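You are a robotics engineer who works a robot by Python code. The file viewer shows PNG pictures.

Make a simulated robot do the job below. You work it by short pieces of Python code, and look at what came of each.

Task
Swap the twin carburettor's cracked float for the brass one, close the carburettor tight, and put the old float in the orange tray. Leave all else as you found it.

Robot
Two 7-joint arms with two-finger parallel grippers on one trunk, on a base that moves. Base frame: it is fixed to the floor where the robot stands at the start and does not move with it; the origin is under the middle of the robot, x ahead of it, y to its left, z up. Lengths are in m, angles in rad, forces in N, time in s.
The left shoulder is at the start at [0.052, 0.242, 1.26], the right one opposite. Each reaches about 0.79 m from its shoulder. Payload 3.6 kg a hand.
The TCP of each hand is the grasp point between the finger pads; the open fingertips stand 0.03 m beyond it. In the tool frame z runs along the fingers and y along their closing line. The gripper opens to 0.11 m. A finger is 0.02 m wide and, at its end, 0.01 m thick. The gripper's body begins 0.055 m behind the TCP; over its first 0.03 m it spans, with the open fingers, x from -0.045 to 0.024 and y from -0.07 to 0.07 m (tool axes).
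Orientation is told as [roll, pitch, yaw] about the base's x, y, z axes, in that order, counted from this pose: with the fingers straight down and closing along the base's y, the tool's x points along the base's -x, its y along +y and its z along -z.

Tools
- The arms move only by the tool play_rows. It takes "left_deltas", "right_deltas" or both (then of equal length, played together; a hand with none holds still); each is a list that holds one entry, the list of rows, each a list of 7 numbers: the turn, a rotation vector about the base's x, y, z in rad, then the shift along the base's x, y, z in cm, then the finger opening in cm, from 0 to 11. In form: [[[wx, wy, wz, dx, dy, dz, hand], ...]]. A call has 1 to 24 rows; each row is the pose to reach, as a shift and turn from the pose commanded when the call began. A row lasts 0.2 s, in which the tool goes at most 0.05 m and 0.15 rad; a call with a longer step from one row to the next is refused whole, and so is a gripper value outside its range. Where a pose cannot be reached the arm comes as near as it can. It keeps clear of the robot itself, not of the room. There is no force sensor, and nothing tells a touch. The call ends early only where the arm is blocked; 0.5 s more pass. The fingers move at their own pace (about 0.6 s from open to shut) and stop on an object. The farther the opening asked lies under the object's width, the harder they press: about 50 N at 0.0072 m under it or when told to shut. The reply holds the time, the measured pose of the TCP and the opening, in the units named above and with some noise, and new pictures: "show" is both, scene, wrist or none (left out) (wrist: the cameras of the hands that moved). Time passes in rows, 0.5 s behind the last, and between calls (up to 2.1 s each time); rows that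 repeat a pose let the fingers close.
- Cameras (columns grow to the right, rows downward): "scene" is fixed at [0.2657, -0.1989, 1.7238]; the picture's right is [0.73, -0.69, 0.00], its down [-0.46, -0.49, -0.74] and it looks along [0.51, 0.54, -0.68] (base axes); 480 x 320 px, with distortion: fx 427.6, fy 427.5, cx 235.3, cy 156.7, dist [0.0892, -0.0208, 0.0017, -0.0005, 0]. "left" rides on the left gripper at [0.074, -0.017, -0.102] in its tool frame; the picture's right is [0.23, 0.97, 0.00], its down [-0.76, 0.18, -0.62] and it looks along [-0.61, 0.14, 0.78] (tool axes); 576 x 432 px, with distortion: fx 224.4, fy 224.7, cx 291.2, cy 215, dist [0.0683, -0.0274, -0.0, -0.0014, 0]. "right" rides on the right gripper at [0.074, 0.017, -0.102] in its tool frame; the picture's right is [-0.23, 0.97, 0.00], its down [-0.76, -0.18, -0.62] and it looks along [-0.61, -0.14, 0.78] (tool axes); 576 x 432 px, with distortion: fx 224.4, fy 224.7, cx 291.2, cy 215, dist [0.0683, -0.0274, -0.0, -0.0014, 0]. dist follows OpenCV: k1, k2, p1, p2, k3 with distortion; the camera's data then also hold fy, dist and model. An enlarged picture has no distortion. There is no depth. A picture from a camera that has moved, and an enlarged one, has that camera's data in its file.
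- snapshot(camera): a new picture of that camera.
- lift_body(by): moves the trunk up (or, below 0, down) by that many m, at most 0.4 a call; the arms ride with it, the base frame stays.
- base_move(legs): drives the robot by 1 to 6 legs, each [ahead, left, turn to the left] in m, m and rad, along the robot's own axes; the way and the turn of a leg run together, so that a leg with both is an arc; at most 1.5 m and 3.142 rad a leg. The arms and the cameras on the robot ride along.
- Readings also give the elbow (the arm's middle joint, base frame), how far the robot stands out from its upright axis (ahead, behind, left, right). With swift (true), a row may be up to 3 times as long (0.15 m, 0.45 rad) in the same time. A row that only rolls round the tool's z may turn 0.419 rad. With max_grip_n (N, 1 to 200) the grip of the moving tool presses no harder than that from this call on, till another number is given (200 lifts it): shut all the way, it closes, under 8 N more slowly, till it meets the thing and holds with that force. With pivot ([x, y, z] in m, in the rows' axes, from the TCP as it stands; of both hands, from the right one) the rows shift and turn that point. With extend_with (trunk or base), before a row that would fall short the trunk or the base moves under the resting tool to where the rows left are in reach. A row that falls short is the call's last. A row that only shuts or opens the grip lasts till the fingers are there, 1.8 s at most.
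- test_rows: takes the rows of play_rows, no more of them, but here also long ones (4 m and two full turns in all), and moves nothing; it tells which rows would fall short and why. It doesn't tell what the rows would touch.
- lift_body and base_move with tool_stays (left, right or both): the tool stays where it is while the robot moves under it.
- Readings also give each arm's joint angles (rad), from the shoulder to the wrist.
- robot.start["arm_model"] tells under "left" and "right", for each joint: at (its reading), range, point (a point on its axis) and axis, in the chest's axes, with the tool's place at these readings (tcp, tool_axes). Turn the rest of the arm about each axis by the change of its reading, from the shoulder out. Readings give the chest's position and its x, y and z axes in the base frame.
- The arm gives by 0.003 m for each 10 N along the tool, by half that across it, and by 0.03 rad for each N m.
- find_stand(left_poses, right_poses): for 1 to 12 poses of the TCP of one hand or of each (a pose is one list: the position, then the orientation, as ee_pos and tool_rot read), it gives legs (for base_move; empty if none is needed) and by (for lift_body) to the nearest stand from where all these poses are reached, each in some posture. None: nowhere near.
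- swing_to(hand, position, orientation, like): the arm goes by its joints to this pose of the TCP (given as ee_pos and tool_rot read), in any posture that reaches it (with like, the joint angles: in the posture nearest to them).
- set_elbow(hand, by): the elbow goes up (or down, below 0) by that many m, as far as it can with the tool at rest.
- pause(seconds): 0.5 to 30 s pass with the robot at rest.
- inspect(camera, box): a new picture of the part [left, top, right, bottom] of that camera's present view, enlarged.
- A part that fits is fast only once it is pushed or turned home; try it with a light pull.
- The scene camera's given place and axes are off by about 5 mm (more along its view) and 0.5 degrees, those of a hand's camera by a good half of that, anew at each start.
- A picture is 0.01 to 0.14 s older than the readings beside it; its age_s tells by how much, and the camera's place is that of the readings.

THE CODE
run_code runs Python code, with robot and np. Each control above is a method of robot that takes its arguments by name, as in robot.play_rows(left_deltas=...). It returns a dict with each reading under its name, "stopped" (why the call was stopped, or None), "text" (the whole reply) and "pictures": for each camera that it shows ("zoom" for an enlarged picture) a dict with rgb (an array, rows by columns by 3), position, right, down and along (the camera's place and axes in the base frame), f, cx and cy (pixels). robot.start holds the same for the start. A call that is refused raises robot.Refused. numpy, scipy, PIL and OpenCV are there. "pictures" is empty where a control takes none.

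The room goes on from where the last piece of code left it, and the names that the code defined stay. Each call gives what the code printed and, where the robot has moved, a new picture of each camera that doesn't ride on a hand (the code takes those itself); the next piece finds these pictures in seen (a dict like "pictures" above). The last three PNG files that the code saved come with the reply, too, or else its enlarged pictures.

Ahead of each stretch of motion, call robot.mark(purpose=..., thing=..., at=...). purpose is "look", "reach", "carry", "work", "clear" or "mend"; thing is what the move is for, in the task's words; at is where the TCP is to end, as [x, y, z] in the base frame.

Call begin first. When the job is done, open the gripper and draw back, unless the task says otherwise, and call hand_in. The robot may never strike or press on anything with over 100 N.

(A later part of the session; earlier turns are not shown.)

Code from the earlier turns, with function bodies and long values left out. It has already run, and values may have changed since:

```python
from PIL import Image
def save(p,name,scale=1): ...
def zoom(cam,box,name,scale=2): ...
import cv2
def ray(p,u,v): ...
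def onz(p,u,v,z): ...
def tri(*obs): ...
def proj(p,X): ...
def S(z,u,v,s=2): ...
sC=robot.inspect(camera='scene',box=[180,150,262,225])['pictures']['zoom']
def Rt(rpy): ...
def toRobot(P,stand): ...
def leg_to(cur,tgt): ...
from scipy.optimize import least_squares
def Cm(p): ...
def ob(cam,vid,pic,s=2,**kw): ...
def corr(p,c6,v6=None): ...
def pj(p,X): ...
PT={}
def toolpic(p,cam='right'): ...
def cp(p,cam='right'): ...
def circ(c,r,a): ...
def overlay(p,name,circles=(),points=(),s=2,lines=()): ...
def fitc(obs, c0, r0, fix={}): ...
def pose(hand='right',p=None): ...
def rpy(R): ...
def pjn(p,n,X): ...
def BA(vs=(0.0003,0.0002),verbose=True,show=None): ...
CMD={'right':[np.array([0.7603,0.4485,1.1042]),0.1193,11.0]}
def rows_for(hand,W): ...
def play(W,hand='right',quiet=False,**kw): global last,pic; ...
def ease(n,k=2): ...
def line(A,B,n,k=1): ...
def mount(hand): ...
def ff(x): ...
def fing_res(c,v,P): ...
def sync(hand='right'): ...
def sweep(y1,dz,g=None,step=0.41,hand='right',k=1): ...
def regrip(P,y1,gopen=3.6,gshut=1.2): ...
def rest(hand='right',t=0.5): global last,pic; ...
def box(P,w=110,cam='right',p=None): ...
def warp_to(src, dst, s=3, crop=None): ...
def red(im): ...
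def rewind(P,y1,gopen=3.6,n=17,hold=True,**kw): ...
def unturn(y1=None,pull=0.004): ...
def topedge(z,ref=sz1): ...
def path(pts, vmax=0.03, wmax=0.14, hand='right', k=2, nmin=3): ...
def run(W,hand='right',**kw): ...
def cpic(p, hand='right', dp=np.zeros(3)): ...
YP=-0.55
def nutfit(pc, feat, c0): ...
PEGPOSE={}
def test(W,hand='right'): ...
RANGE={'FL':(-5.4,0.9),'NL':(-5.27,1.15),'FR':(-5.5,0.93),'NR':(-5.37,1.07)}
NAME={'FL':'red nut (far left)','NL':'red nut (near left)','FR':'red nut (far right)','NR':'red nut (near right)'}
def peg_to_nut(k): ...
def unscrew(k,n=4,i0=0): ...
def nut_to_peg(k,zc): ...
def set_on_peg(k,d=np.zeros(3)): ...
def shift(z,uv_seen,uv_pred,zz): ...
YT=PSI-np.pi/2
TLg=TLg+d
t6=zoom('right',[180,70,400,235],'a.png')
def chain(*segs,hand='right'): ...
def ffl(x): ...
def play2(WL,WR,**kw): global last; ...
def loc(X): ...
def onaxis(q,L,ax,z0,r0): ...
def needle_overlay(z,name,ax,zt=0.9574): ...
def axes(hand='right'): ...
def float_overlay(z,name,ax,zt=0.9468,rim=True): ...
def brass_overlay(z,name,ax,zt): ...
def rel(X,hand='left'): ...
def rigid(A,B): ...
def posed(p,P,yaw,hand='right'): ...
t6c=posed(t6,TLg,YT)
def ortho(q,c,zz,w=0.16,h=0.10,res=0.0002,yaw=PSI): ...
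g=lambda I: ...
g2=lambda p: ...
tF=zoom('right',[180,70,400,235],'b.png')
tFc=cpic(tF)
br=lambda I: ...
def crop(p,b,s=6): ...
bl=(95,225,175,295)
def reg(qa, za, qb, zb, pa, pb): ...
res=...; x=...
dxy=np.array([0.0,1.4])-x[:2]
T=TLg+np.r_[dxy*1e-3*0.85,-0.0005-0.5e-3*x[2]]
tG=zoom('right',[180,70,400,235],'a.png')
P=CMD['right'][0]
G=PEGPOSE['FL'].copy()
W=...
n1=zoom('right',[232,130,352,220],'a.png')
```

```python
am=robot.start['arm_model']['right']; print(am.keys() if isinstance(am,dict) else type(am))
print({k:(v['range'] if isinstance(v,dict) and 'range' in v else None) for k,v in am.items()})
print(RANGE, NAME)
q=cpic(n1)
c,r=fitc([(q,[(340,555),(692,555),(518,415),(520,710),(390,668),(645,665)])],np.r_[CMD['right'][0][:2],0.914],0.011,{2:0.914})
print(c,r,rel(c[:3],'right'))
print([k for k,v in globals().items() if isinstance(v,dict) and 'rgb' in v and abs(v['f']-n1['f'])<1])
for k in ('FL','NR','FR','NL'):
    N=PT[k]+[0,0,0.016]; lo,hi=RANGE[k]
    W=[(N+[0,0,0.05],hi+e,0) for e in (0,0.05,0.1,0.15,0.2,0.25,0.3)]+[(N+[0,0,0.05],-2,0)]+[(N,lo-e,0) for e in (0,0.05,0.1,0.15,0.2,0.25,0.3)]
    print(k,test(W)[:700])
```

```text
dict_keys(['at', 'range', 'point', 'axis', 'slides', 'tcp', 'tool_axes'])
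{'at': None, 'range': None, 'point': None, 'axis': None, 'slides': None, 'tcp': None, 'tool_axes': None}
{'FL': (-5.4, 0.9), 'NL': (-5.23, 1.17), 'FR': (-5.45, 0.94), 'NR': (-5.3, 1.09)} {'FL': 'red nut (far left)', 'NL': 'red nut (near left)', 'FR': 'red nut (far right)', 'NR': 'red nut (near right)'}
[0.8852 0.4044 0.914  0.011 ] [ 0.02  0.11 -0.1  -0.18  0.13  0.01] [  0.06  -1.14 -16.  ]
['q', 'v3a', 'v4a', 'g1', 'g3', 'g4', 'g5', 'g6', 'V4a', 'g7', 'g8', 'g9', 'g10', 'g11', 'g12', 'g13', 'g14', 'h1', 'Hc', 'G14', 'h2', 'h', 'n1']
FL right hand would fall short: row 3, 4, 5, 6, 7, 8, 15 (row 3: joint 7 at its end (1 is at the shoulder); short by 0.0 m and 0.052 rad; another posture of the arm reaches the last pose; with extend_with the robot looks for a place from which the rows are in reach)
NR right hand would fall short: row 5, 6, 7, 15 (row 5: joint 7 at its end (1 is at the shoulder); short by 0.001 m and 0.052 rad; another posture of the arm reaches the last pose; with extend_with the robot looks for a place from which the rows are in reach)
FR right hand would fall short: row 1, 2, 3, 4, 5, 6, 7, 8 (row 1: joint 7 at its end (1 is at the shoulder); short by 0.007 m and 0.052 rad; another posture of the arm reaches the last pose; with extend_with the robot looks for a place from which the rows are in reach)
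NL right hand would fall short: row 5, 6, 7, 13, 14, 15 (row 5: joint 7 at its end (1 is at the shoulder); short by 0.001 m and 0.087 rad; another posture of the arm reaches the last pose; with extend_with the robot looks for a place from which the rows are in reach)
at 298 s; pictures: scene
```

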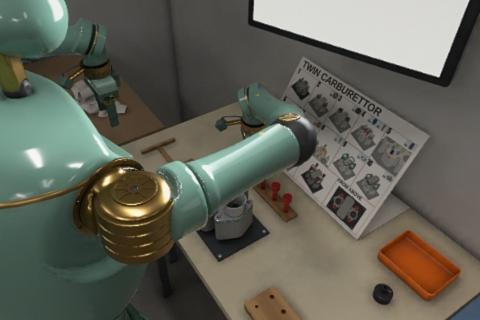

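```python
print(np.round(am['range'],3))
fw,lf=axes(); P=CMD['right'][0]-0.0008*lf
play([(P,YP,3.3),(P,YP,0)],max_grip_n=35)
n2=zoom('right',[232,130,352,220],'a.png'); n2c=cpic(n2)
k='FL'; lo,hi=RANGE[k]; N=PT[k]+[0,0,0.016]; H=np.r_[N[:2],1.034]
robot.mark(purpose='carry',thing=NAME[k],at=(N+[0,0,0.004]).tolist())
W=path([(P+[0,0,0.03],YP+0.05,0),(np.array([0.862,0.4056,1.005]),YP+0.5,0),(np.array([0.815,0.4056,1.042]),hi-0.4,0),(H+[0.003,0,0.006],hi-0.03,0),(H,hi,0)],vmax=0.03)
print(len(W),test(W))
```

```text
[[-1.152  2.967]
 [-0.401  2.566]
 [-2.566  2.566]
 [ 0.035  2.513]
 [-2.862  2.862]
 [-2.862  2.862]
 [-3.002  3.002]]
t 299.0 stopped None p [0.8866 0.4058 0.9305] err mm [1.27 1.07 0.49] rot err [-0.0012  0.0005 -0.004 ] gap 0.0235 j [ 1.58  0.24 -1.9   1.24 -1.94  1.44 -1.87]
15 every row is in reach
at 299 s; pictures: scene, a.png
```

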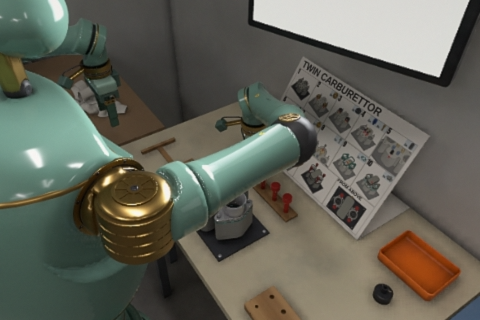

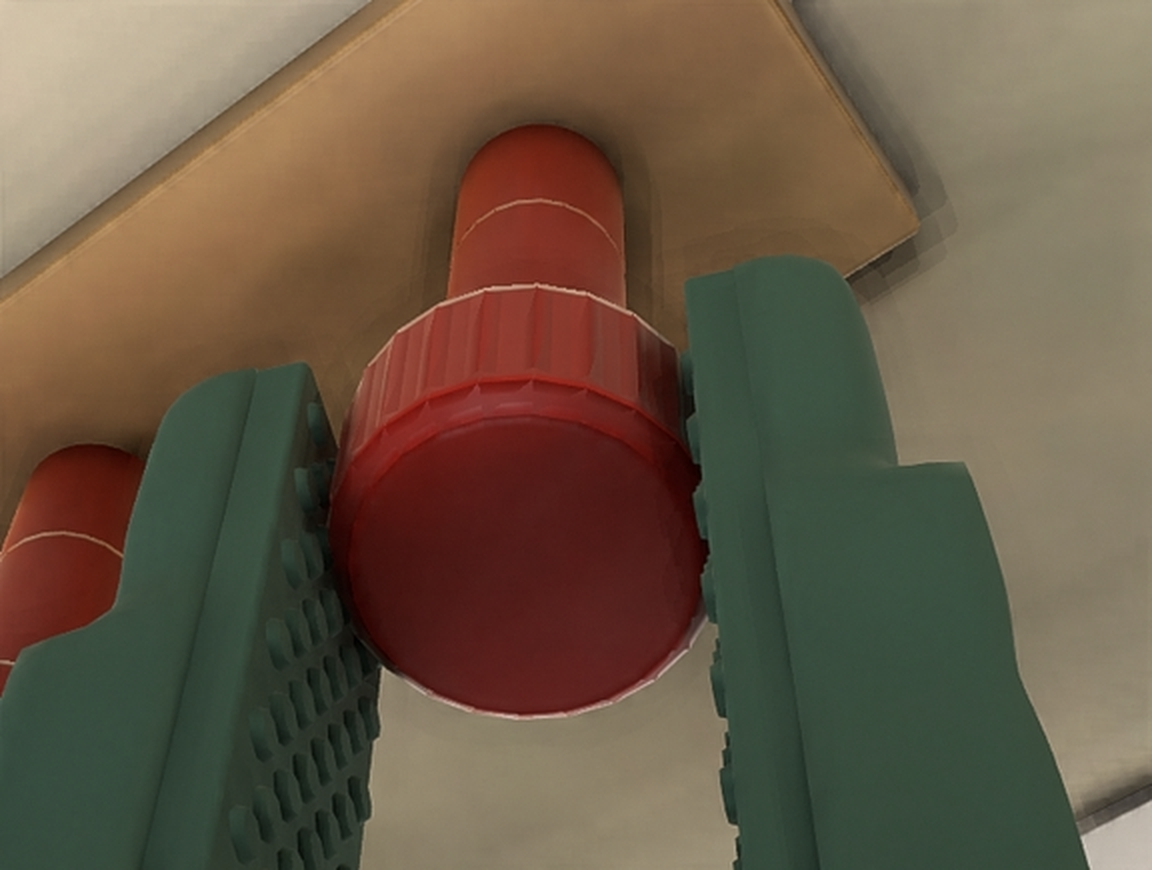

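```python
run(W); rest()
def hoverpic(k,name='a.png'):
    z=zoom('right',[232,95,352,185],name); c=CMD['right'][0]; fw,lf=axes(); nt=c-0.0003*lf; q=cpic(z)
    overlay(q,'b.png',[(np.r_[nt[:2],0.9455],0.004),(np.r_[nt[:2],0.9557],0.0015),(nt-[0,0,0.0725],0.00645)])
    return z,q
n3,n3c=hoverpic('FL')
```

```text
t 302.5 stopped None p [0.7765 0.406  1.036 ] err mm [-0.05  0.35  2.02] rot err [-0.0017  0.0015 -0.0027] gap 0.0232 j [ 1.87  0.37 -1.92  1.83 -1.88  1.5  -2.95]
t 303.0 p [0.7761 0.406  1.034 ] err mm [-0.41  0.35 -0.03] rot err [ 0.0001  0.0018 -0.0026] gap 0.0232
at 303 s; pictures: scene, a.png, b.png
```

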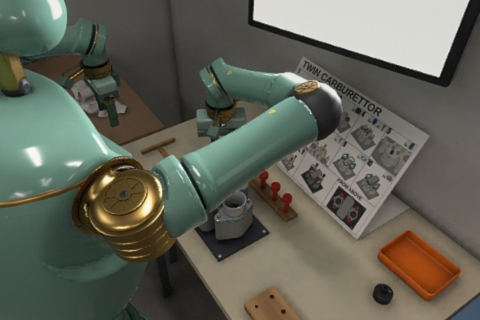

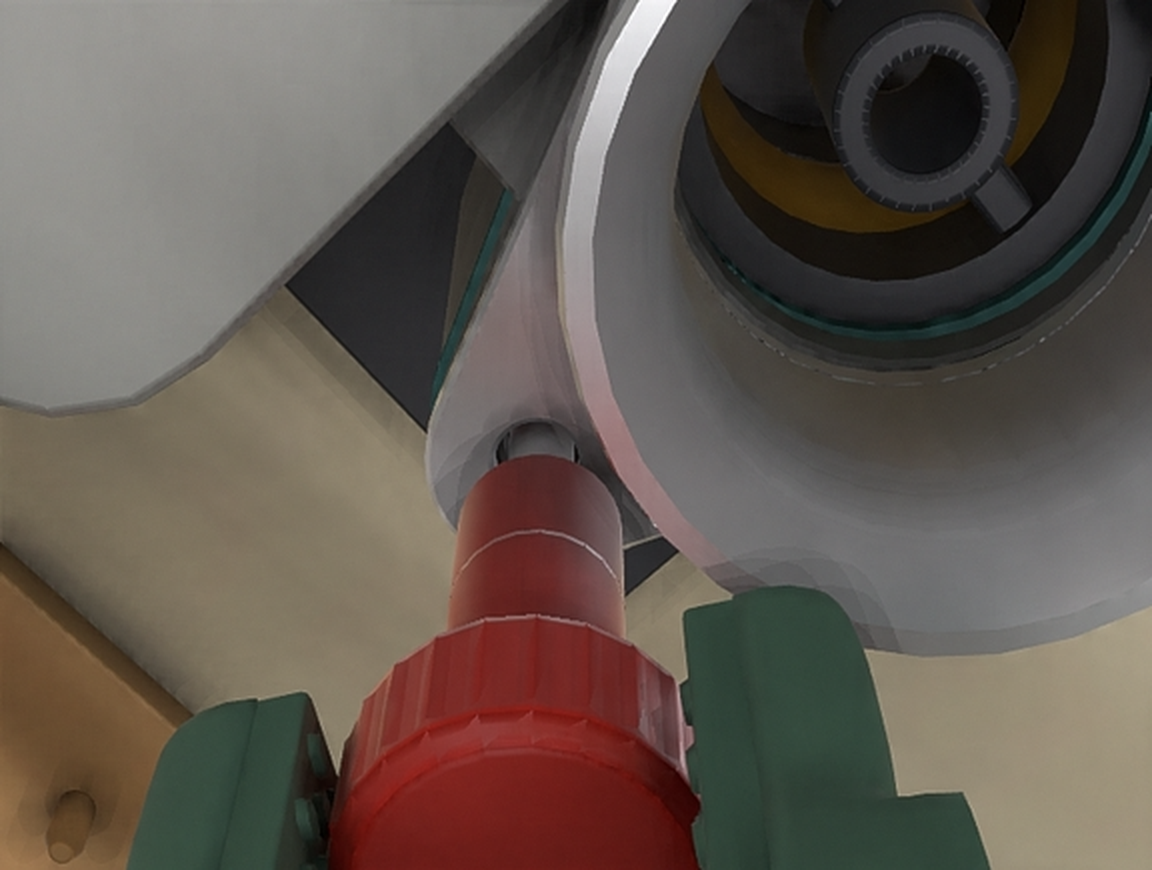

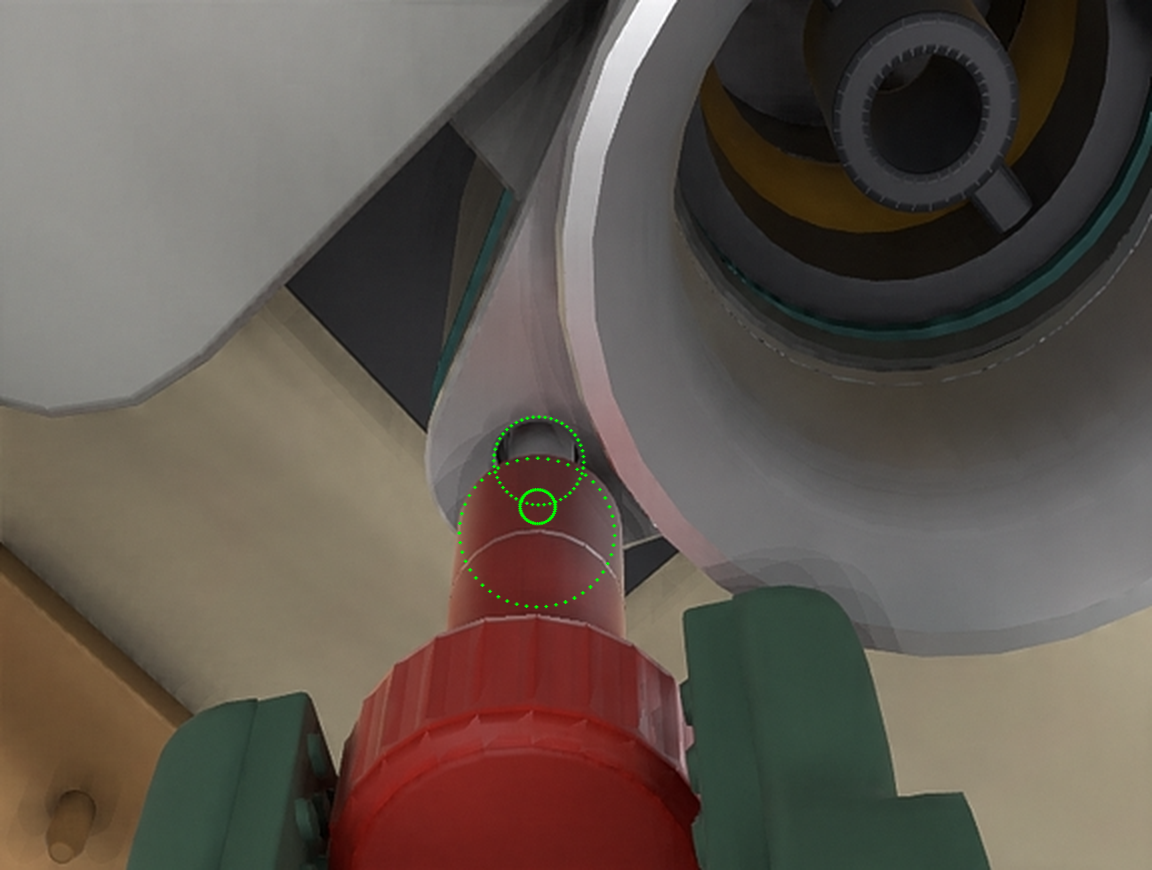

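```python
fw,lf=axes(); N=PT['FL']+[0,0,0.016]+0.0003*fw; N[2]=1.0183
W=path([(np.r_[N[:2],1.028],hi,0),(np.r_[N[:2],1.0208],hi,0)],vmax=0.005,k=1)
play(W)
n4=zoom('right',[232,95,352,185],'a.png')
print(test(sweep(lo-0.2,-0.001,step=0.4)))
```

```text
t 304.0 stopped None p [0.7764 0.4064 1.0227] err mm [-0.35  0.5   1.94] rot err [-0.0015  0.0039 -0.0016] gap 0.0232 j [ 1.85  0.36 -1.94  1.82 -1.9   1.48 -2.94]
every row is in reach
at 304 s; pictures: scene, a.png
```

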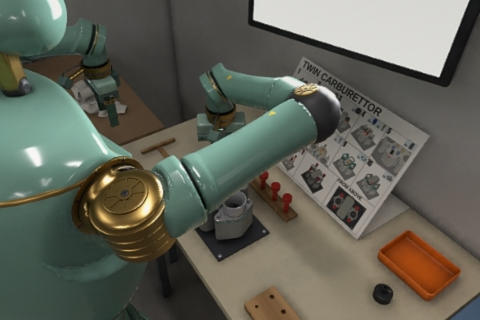

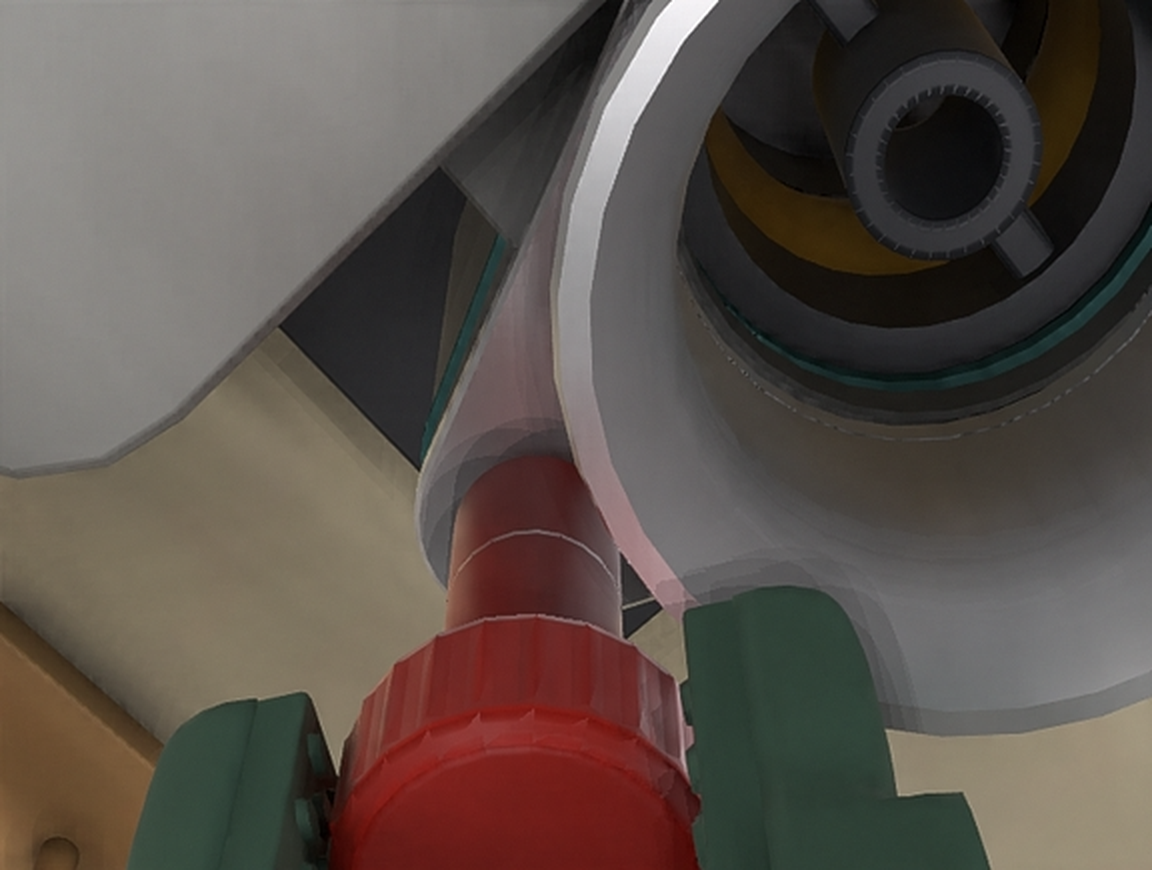

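```python
robot.mark(purpose='work',thing=NAME['FL'],at=N.tolist())
lo=-5.55
play(sweep(lo,-0.001,k=2,step=0.415))
n5=zoom('right',[232,95,352,185],'a.png')
s2=zoom('scene',[180,150,262,225],'b.png')
lz=robot.snapshot(camera='left')['pictures']['left']; save(lz,'c.png',2)
```

```text
t 307.9 stopped None p [0.7764 0.4056 1.0213] err mm [-0.3  -0.33  1.48] rot err [-0.0006  0.0045 -0.0041] gap 0.0232 j [ 1.27  0.37 -1.24  1.82 -2.74  2.31  3.03]
at 308 s; pictures: scene, a.png, b.png, c.png
```

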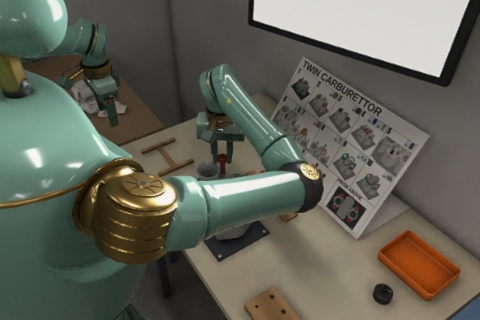

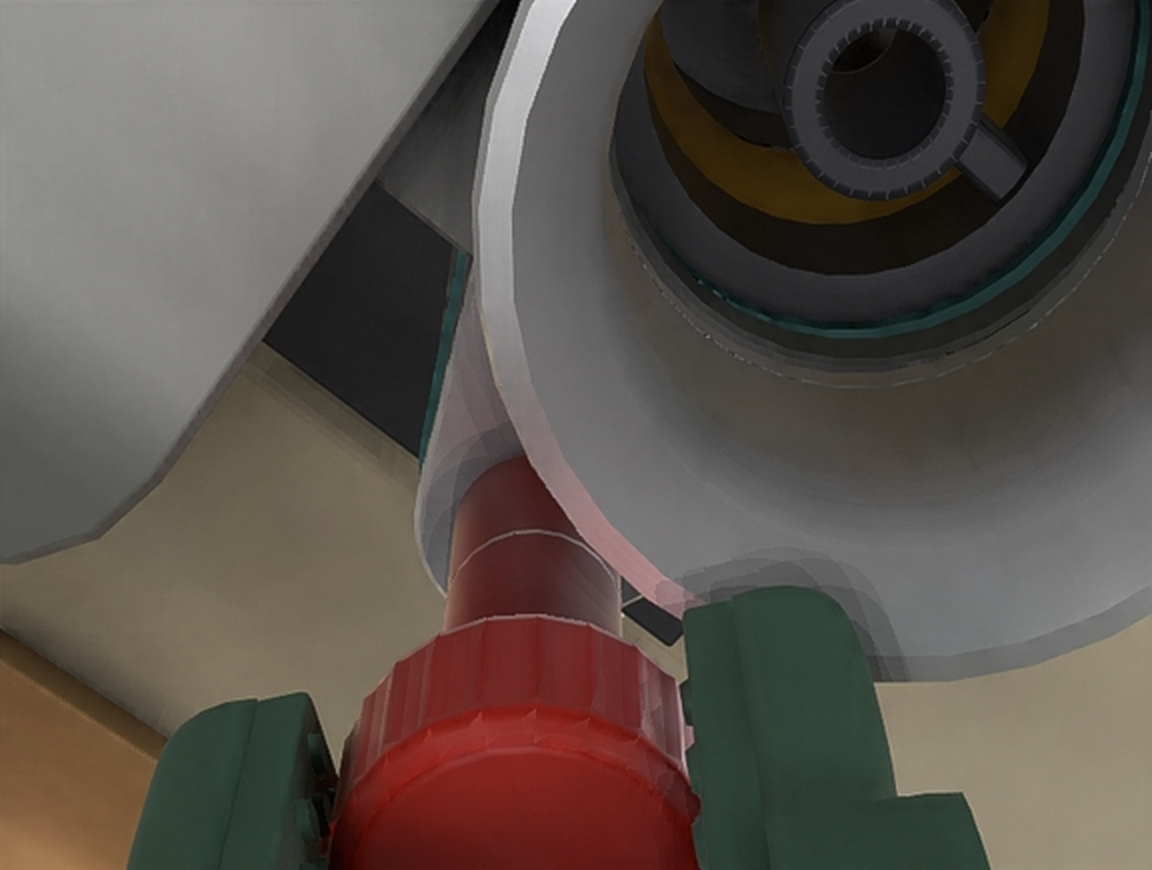

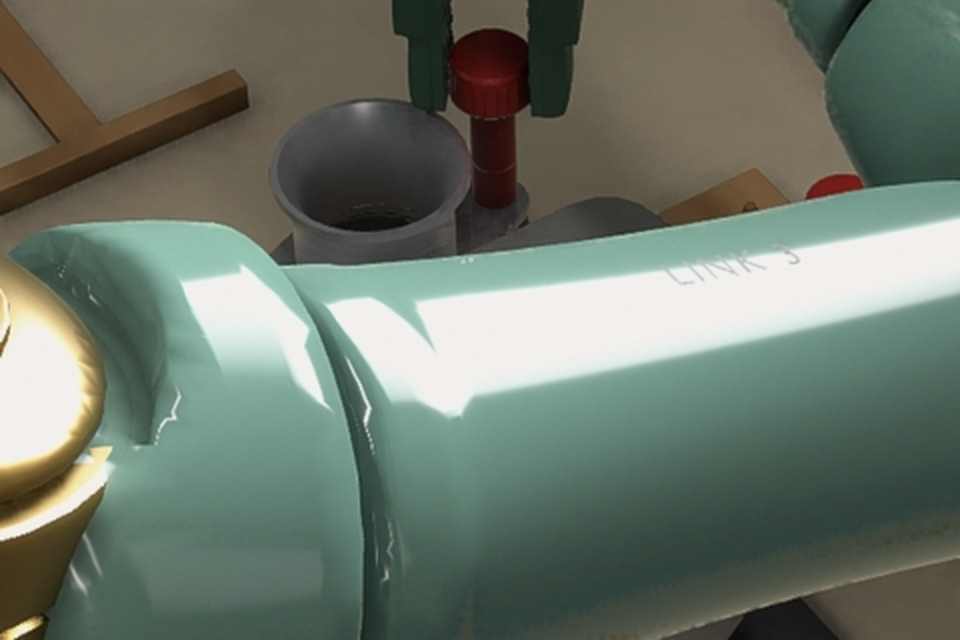

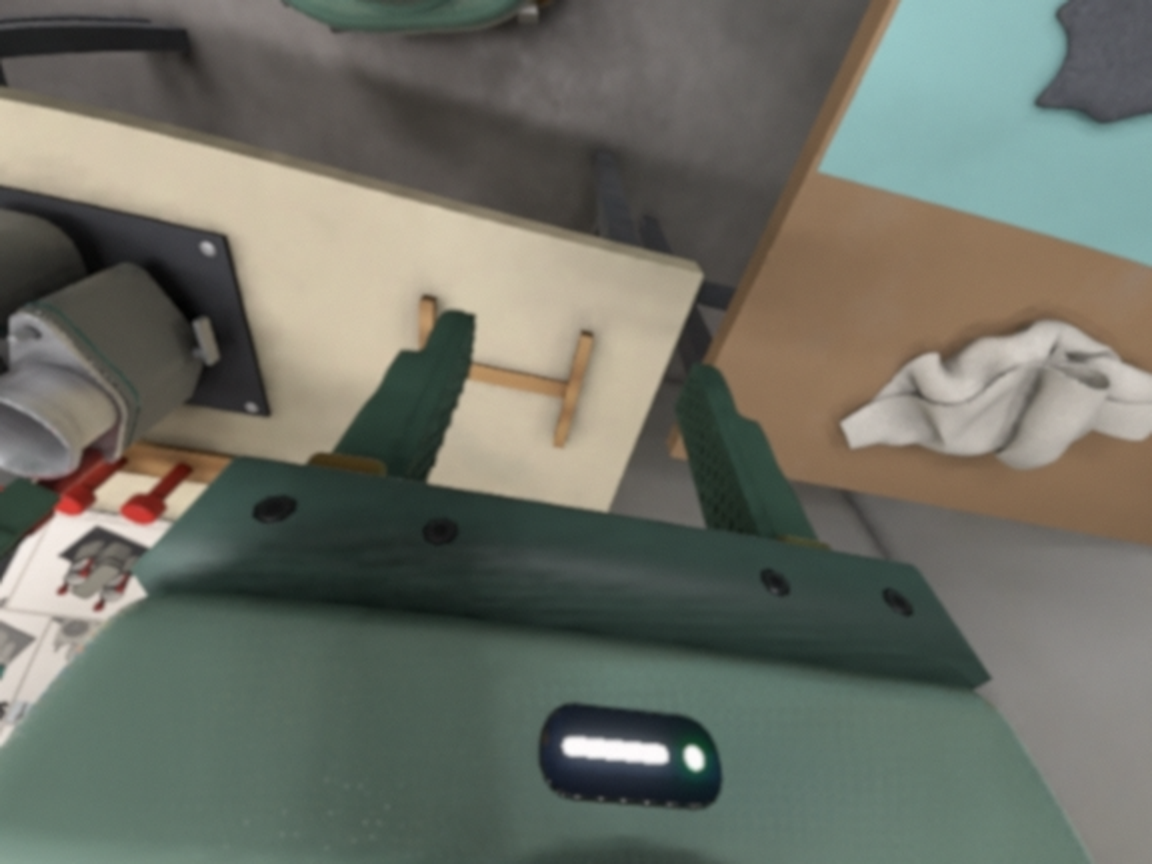

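```python
TOP={'FL':(491,36),'NL':(237,147),'FR':(720,273),'NR':(456,400)}
def redness(p):
    I=np.asarray(p['rgb']).astype(float); return I[...,0]-0.5*(I[...,1]+I[...,2])
from scipy.ndimage import map_coordinates
def edge_v(p,u,v,w=5,h=9):
    R=redness(p); vs=np.arange(v-h,v+h,0.05); pr=np.mean([map_coordinates(R,[vs,np.full_like(vs,uu)],order=3) for uu in np.arange(u-w,u+w+.1,1)],0)
    a,b=pr[:20].mean(),pr[-40:].mean()
    i=np.argmax(pr>(a+b)/2); return vs[i],round(a,1),round(b,1)
def height(p,k):
    u,v=(np.array(TOP[k])+.5)/2-.5
    v0=edge_v(sC,u,v); v1=edge_v(p,u,v-2)
    sc=(proj(sC,PT[k])-proj(sC,PT[k]+[0,0,0.001]))[0][1]
    return round((v0[0]-v1[0])/sc,2),v0,v1,round(sc,3)
print(height(s2,'FL'))
A,B=warp_to(s2,sC,6,(215,5,275,115)); Image.fromarray(np.hstack([A,B])).save('a.png')
```

```text
(np.float64(2.38), (np.float64(17.90000000000013), np.float64(21.4), np.float64(130.2)), (np.float64(14.89999999999997), np.float64(14.4), np.float64(33.2)), np.float64(1.262))
at 308 s; pictures: a.png
```

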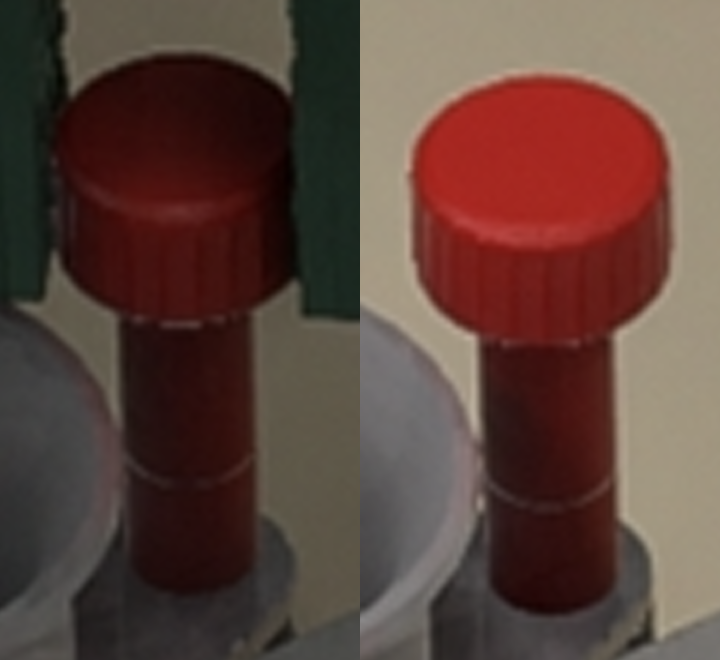

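```python
def edge_v(p,u,v,w=4,h=8):
    G=np.asarray(p['rgb']).astype(float)[...,1]; vs=np.arange(v-h,v+h,0.05); pr=np.mean([map_coordinates(G,[vs,np.full_like(vs,uu)],order=3) for uu in np.arange(u-w,u+w+.1,1)],0)
    a,b=pr[:20].mean(),pr[-40:].mean()
    i=np.argmax(pr<(a+b)/2); return round(float(vs[i]),2),round(a,1),round(b,1)
print(height(s2,'FL'))
def stroke(N,i,hi,lo,k=1):
    # regrip at the wound-up end, then one clockwise turn; i = turns already made
    P=np.r_[N[:2],N[2]+0.001*(4-i)]
    p,y,g_=CMD['right']
    W=[(P,y,3.6)]+line((P,y,3.6),(P,hi,3.6),17,1)
    t=test(W)
    if 'every row' not in t: print(t); raise RuntimeError('reach')
    play(W+[(P,hi,0)],quiet=True)
    W=sweep(lo,-0.001,k=k,step=0.415); t=test(W)
    if 'every row' not in t: print(t); raise RuntimeError('reach')
    return play(W)
for i in (1,2):
    stroke(N,i,0.9,-5.55)
    s=zoom('scene',[180,150,262,225],'b.png'); print(height(s,'FL'))
n6=zoom('right',[232,130,352,220],'a.png')
```

```text
(np.float64(3.01), (17.75, np.float64(148.0), np.float64(38.7)), (13.95, np.float64(92.2), np.float64(11.4)), np.float64(1.262))
t 316.6 stopped None p [0.7785 0.4055 1.0204] err mm [ 1.8  -0.4   0.13] rot err [ 0.0011 -0.0021 -0.0018] gap 0.0233 j [ 1.25  0.37 -1.23  1.83 -2.75  2.31  3.02]
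(np.float64(1.9), (17.75, np.float64(148.0), np.float64(38.7)), (15.35, np.float64(91.8), np.float64(11.6)), np.float64(1.262))
t 325.4 stopped None p [0.7757 0.4076 1.0197] err mm [-1.03  1.66  0.39] rot err [-0.0019  0.0047 -0.0041] gap 0.0233 j [ 1.26  0.37 -1.24  1.82 -2.75  2.31  3.03]
(np.float64(0.91), (17.75, np.float64(148.0), np.float64(38.7)), (16.6, np.float64(92.6), np.float64(11.6)), np.float64(1.262))
at 325 s; pictures: scene, b.png, a.png
```

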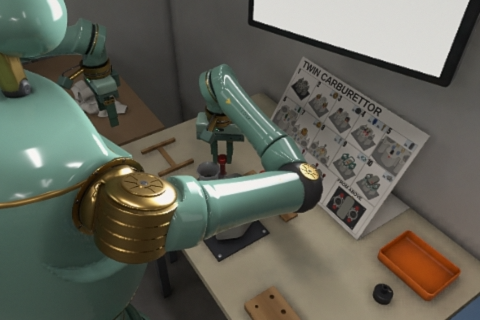

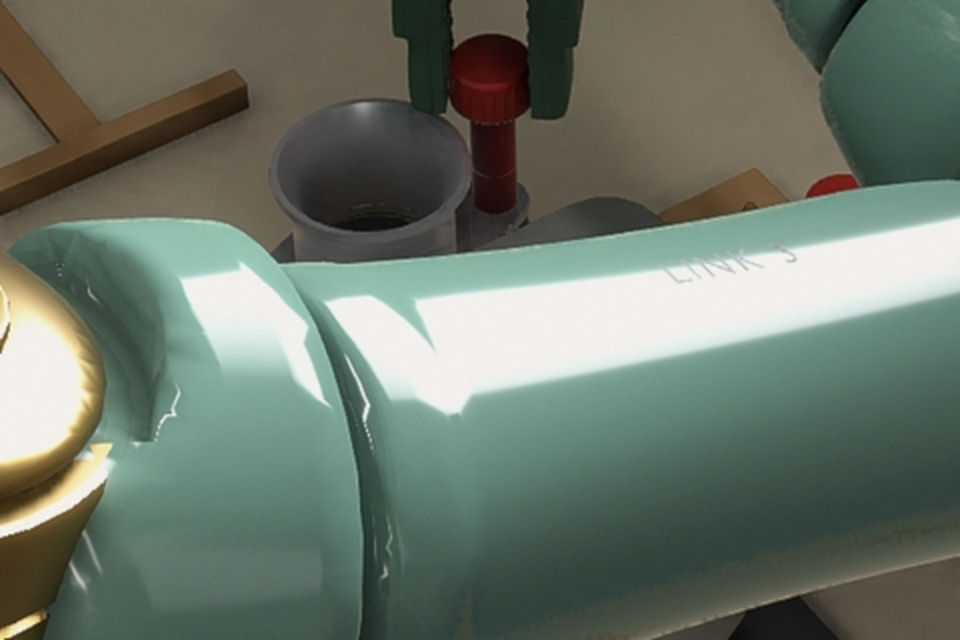

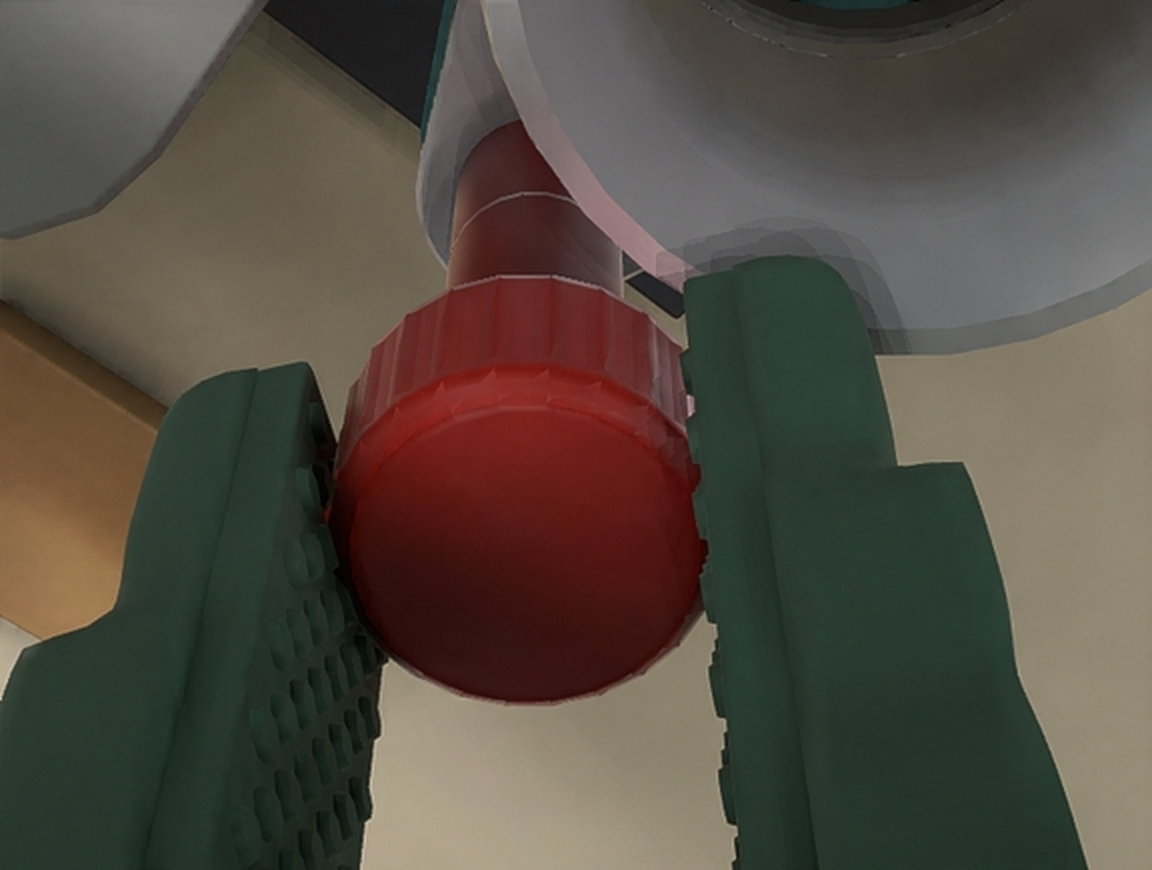

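```python
def regrip(N,i,hi):
    P=np.r_[N[:2],N[2]+0.001*(4-i)]
    p,y,g_=CMD['right']
    W=[(P,y,3.6)]+line((P,y,3.6),(P,hi,3.6),17,1)
    t=test(W)
    if 'every row' not in t: print(t); raise RuntimeError('reach')
    return play(W+[(P,hi,0)])
def last_turn(N,lo):
    p,y,g_=CMD['right']; tail=[0.32,0.25,0.18,0.13,0.08]
    y1=lo+sum(tail); n=int(np.ceil((y-y1-0.2)/0.41))
    ys=np.r_[y-0.2,np.linspace(y-0.2,y1,n+1)[1:],y1-np.cumsum(tail)]
    W=[(np.r_[p[:2],p[2]-0.001*(y-a)/(y-lo)],a,0) for a in ys]
    t=test(W)
    if 'every row' not in t: print(t); raise RuntimeError('reach')
    return play(W)
regrip(N,3,0.9)
n7=zoom('right',[232,130,352,220],'a.png')
last_turn(N,-5.55)
n8=zoom('right',[232,130,352,220],'b.png')
s3=zoom('scene',[180,150,262,225],'c.png'); print(height(s3,'FL'))
```

```text
t 330.3 stopped None p [0.7774 0.4062 1.0206] err mm [0.7  0.27 1.29] rot err [ 0.0033 -0.0006  0.0036] gap 0.0233 j [ 1.92  0.34 -2.02  1.83 -1.8   1.37 -2.92]
t 334.5 stopped None p [0.776  0.407  1.0197] err mm [-0.69  1.1   1.4 ] rot err [-0.0015 -0.001   0.0113] gap 0.0233 j [ 1.26  0.38 -1.24  1.83 -2.74  2.3   3.02]
(np.float64(-0.04), (17.75, np.float64(148.0), np.float64(38.7)), (17.8, np.float64(91.8), np.float64(11.6)), np.float64(1.262))
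at 334 s; pictures: scene, a.png, b.png, c.png
```

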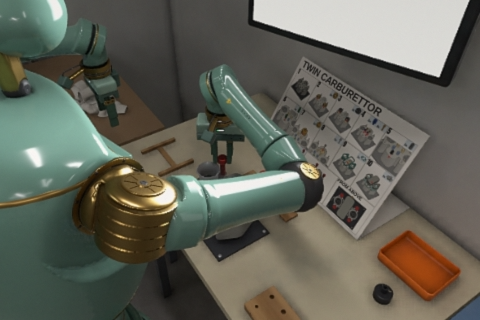

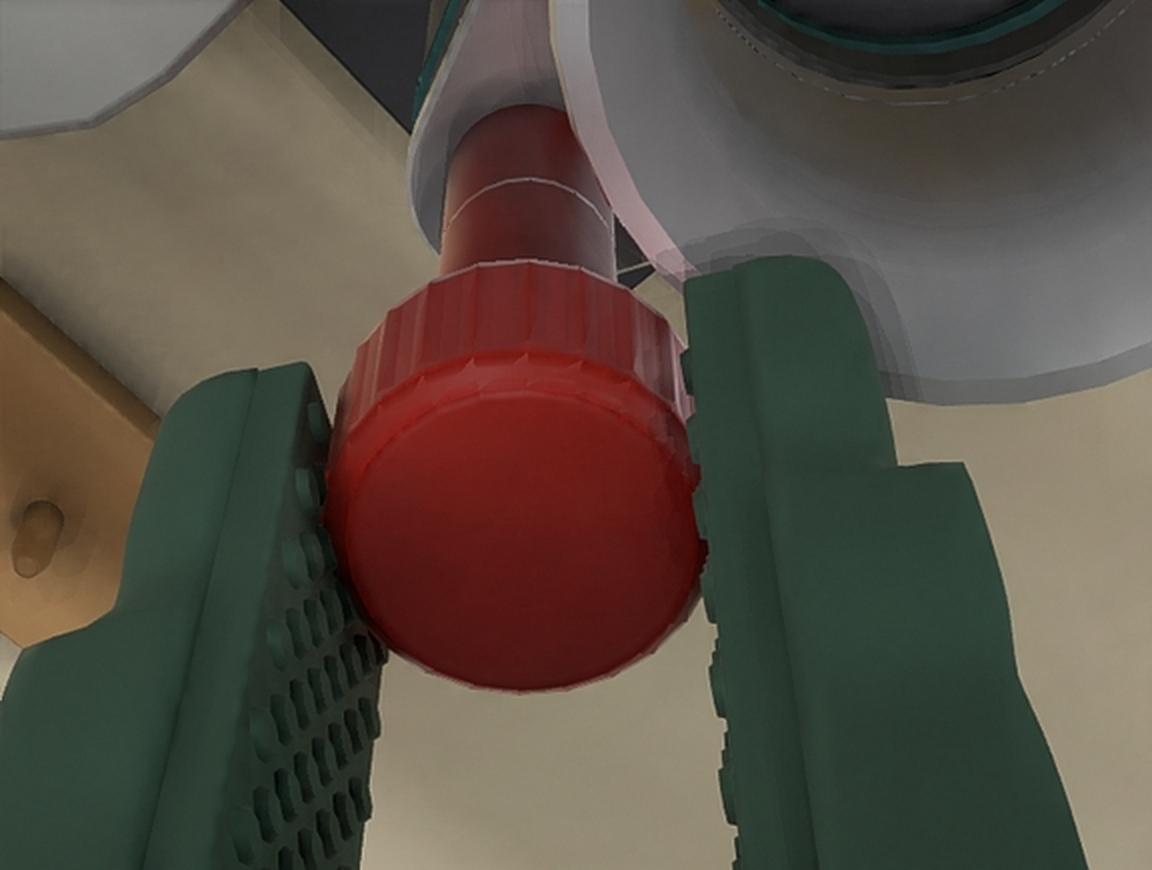

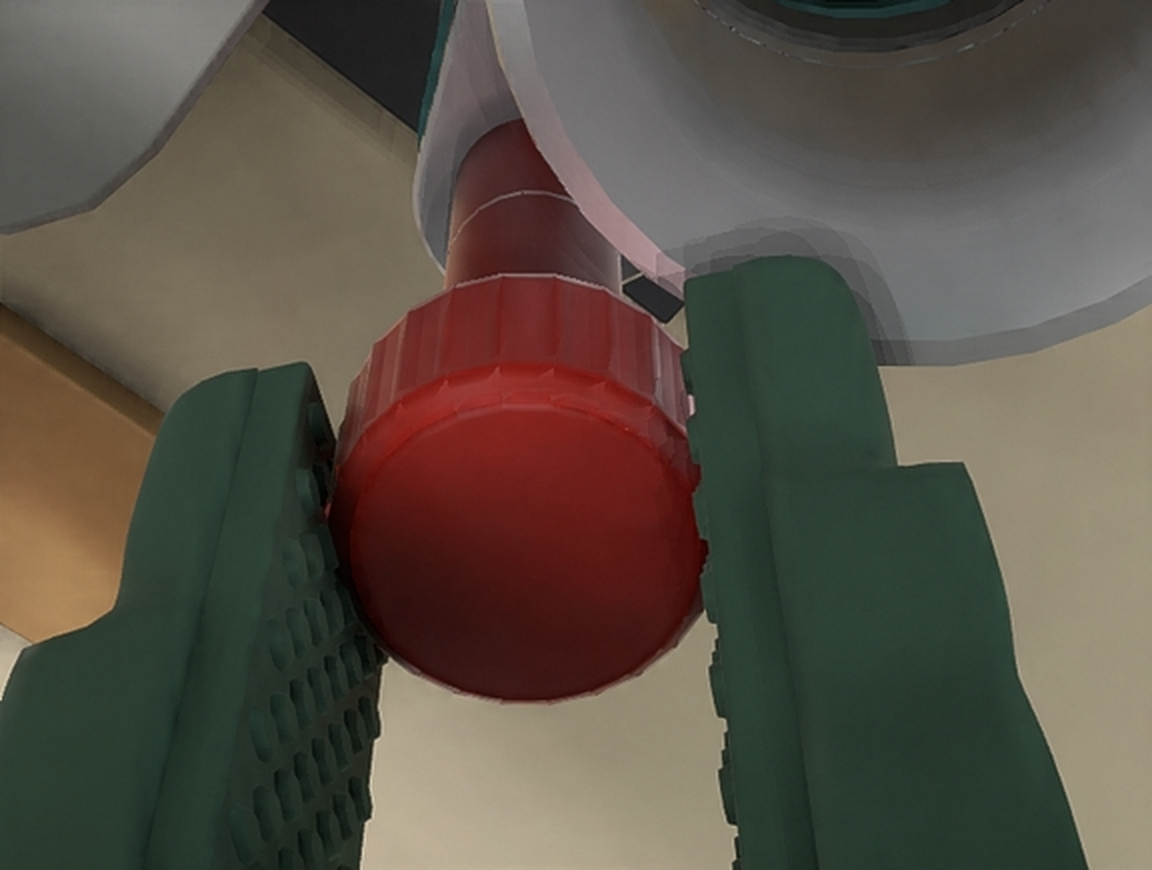

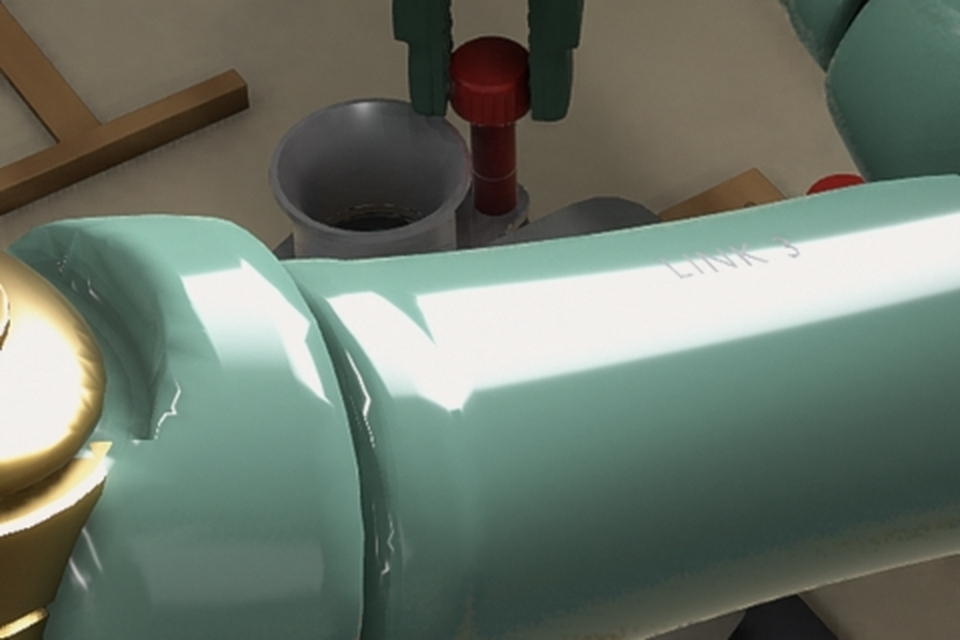

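```python
def to_peg(k,via):
    p,y,g_=CMD['right']; G=PEGPOSE[k].copy(); G[2]=0.930
    robot.mark(purpose='clear',thing='tightened red nut',at=(p+[0,0,0.025]).tolist())
    play([(p,y,3.8)],quiet=True)
    robot.mark(purpose='reach',thing=NAME[k],at=G.tolist())
    pts=[(p+[0,0,0.024],y+0.5,3.8)]+[(np.array(v),y+(YP-y)*f,3.8) for v,f in via]+[(G+[0,0,0.036],YP-0.05,3.8),(G+[0,0,0.018],YP,3.8),(G,YP,3.8)]
    W=path(pts,vmax=0.03,wmax=0.38,k=1)
    t=test(W); print(len(W),t)
    if 'every row' not in t: raise RuntimeError('reach')
    run(W,swift=True); rest()
    z=zoom('right',[232,130,352,220],'a.png'); return z,cpic(z)
def headfit(z,q,zt):
    # centre of the nut's head from its red outline (near side of the top edge and the sides)
    I=np.asarray(z['rgb']).astype(float); m=((I[...,0]>1.7*I[...,1])&(I[...,0]>1.5*I[...,2])&(I[...,0]>25)).astype(np.uint8)
    m=cv2.morphologyEx(m,cv2.MORPH_CLOSE,np.ones((5,5),np.uint8))
    n,lab=cv2.connectedComponents(m); m=(lab==lab[275,262]).astype(np.uint8)
    C=max(cv2.findContours(m,cv2.RETR_EXTERNAL,cv2.CHAIN_APPROX_NONE)[0],key=len)[:,0,:]
    vmax=C[:,1].max(); C=C[C[:,1]>vmax-85][::6]
    c,r=fitc([(q,[(u*2+.5,v*2+.5) for u,v in C])],np.r_[CMD['right'][0][:2],zt],0.0122,{2:zt})
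    return rel(c[:3],'right'),round(c[3]*1000,2),np.abs(r).max()
print('ref',(lambda sv:(CMD.__setitem__('right',[PEGPOSE['FL'].copy(),YP,3.8]),headfit(n1,cpic(n1),0.9125),CMD.__setitem__('right',sv))[1])(CMD['right']))
m1,m1c=to_peg('NR',[((0.795,0.375,1.052),0.42),((0.842,0.29,1.02),0.78)])
print(headfit(m1,m1c,0.9125))
s4=zoom('scene',[180,150,262,225],'b.png'); print(height(s4,'FL'))
```

```text
ref (array([ -0.26,  -1.28, -17.5 ]), np.float64(12.13), np.float64(0.39))
17 every row is in reach
t 339.0 stopped None p [0.8636 0.2576 0.9283] err mm [ 1.69  0.78 -1.68] rot err [-0.0025  0.0031 -0.0025] gap 0.0384 j [ 1.63  0.68 -1.97  1.6  -2.    1.37 -1.92]
t 339.5 p [0.8637 0.2575 0.9286] err mm [ 1.8   0.67 -1.37] rot err [-0.0021  0.0027 -0.0031] gap 0.0384
(array([ -1.02,  -0.93, -17.5 ]), np.float64(12.37), np.float64(0.47))
(np.float64(0.0), (17.75, np.float64(148.0), np.float64(38.7)), (17.75, np.float64(128.3), np.float64(36.9)), np.float64(1.262))
at 340 s; pictures: scene, a.png, b.png
```

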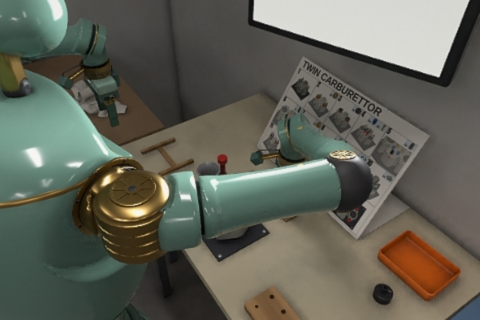

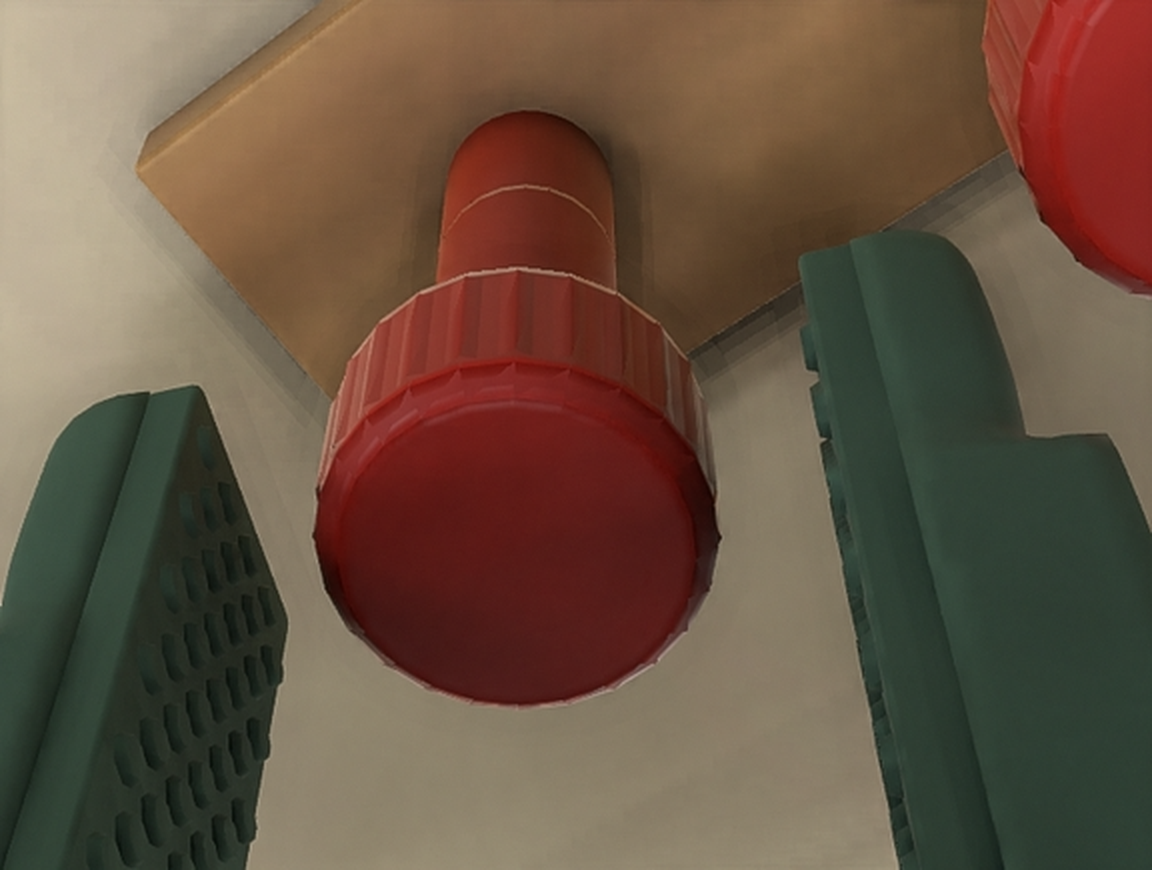

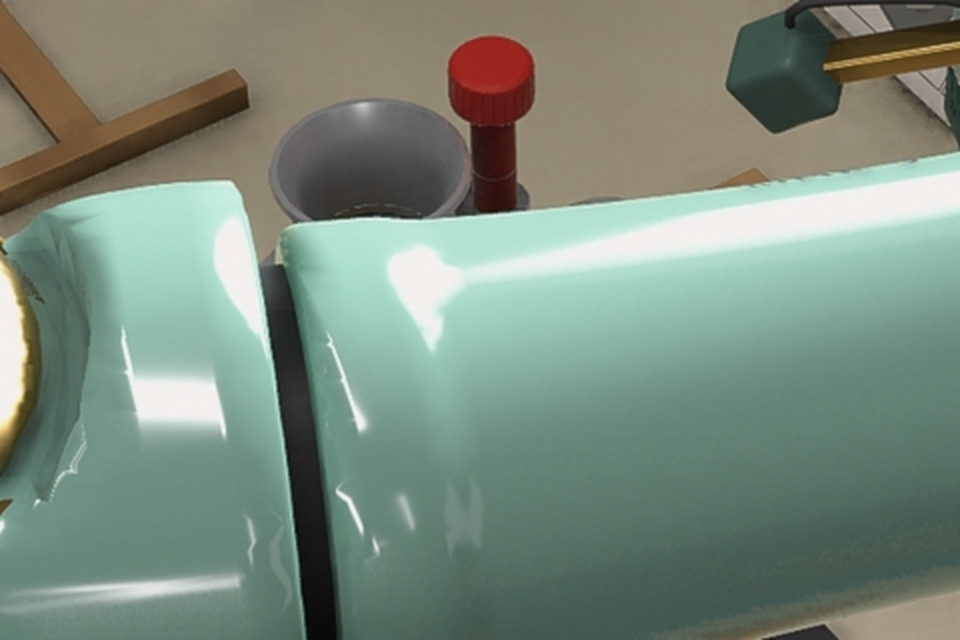

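```python
fw,lf=axes(); P=CMD['right'][0]-0.0006*lf-0.0016*fw+[0,0,0.0018]
play([(P,YP,3.3),(P,YP,0)],max_grip_n=35)
m2=zoom('right',[232,130,352,220],'c.png')
k='NR'; lo,hi=RANGE[k]; N=PT[k]+[0,0,0.016]; H=np.r_[N[:2],1.034]
def carry_pts(hi): return [(P+[0,0,0.032],YP+0.05,0),(np.array([0.835,0.262,1.025]),YP+0.45,0),(np.array([0.775,0.277,1.068]),YP+0.85,0),(np.array([0.692,0.30,1.069]),hi-0.25,0),(H+[0.001,0,0.022],hi-0.08,0),(H,hi,0)]
for hi in (1.2,1.15,1.09,1.04,1.0,0.95):
    W=path(carry_pts(hi),vmax=0.03); t=test(W+[(np.r_[N[:2],1.0208],hi,0)])
    if 'every row' in t: break
print(hi,len(W),t); assert 'every row' in t
robot.mark(purpose='carry',thing=NAME[k],at=(N+[0,0,0.004]).tolist())
run(W); rest()
m3,m3c=hoverpic('NR')
```

```text
t 340.4 stopped None p [0.861  0.2562 0.9315] err mm [ 0.76 -0.94 -0.29] rot err [-0.0016  0.0029  0.0019] gap 0.0238 j [ 1.64  0.68 -1.97  1.62 -2.    1.37 -1.92]
1.2 17 every row is in reach
t 344.2 stopped None p [0.6737 0.3064 1.0337] err mm [-0.84  1.72 -0.28] rot err [0.0031 0.0004 0.0028] gap 0.0238 j [ 1.98  0.7  -2.03  2.4  -2.    1.45 -3.  ]
t 344.7 p [0.6737 0.3065 1.0339] err mm [-0.87  1.81 -0.05] rot err [0.0029 0.0001 0.002 ] gap 0.0238
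at 345 s; pictures: scene, c.png, a.png, b.png
```

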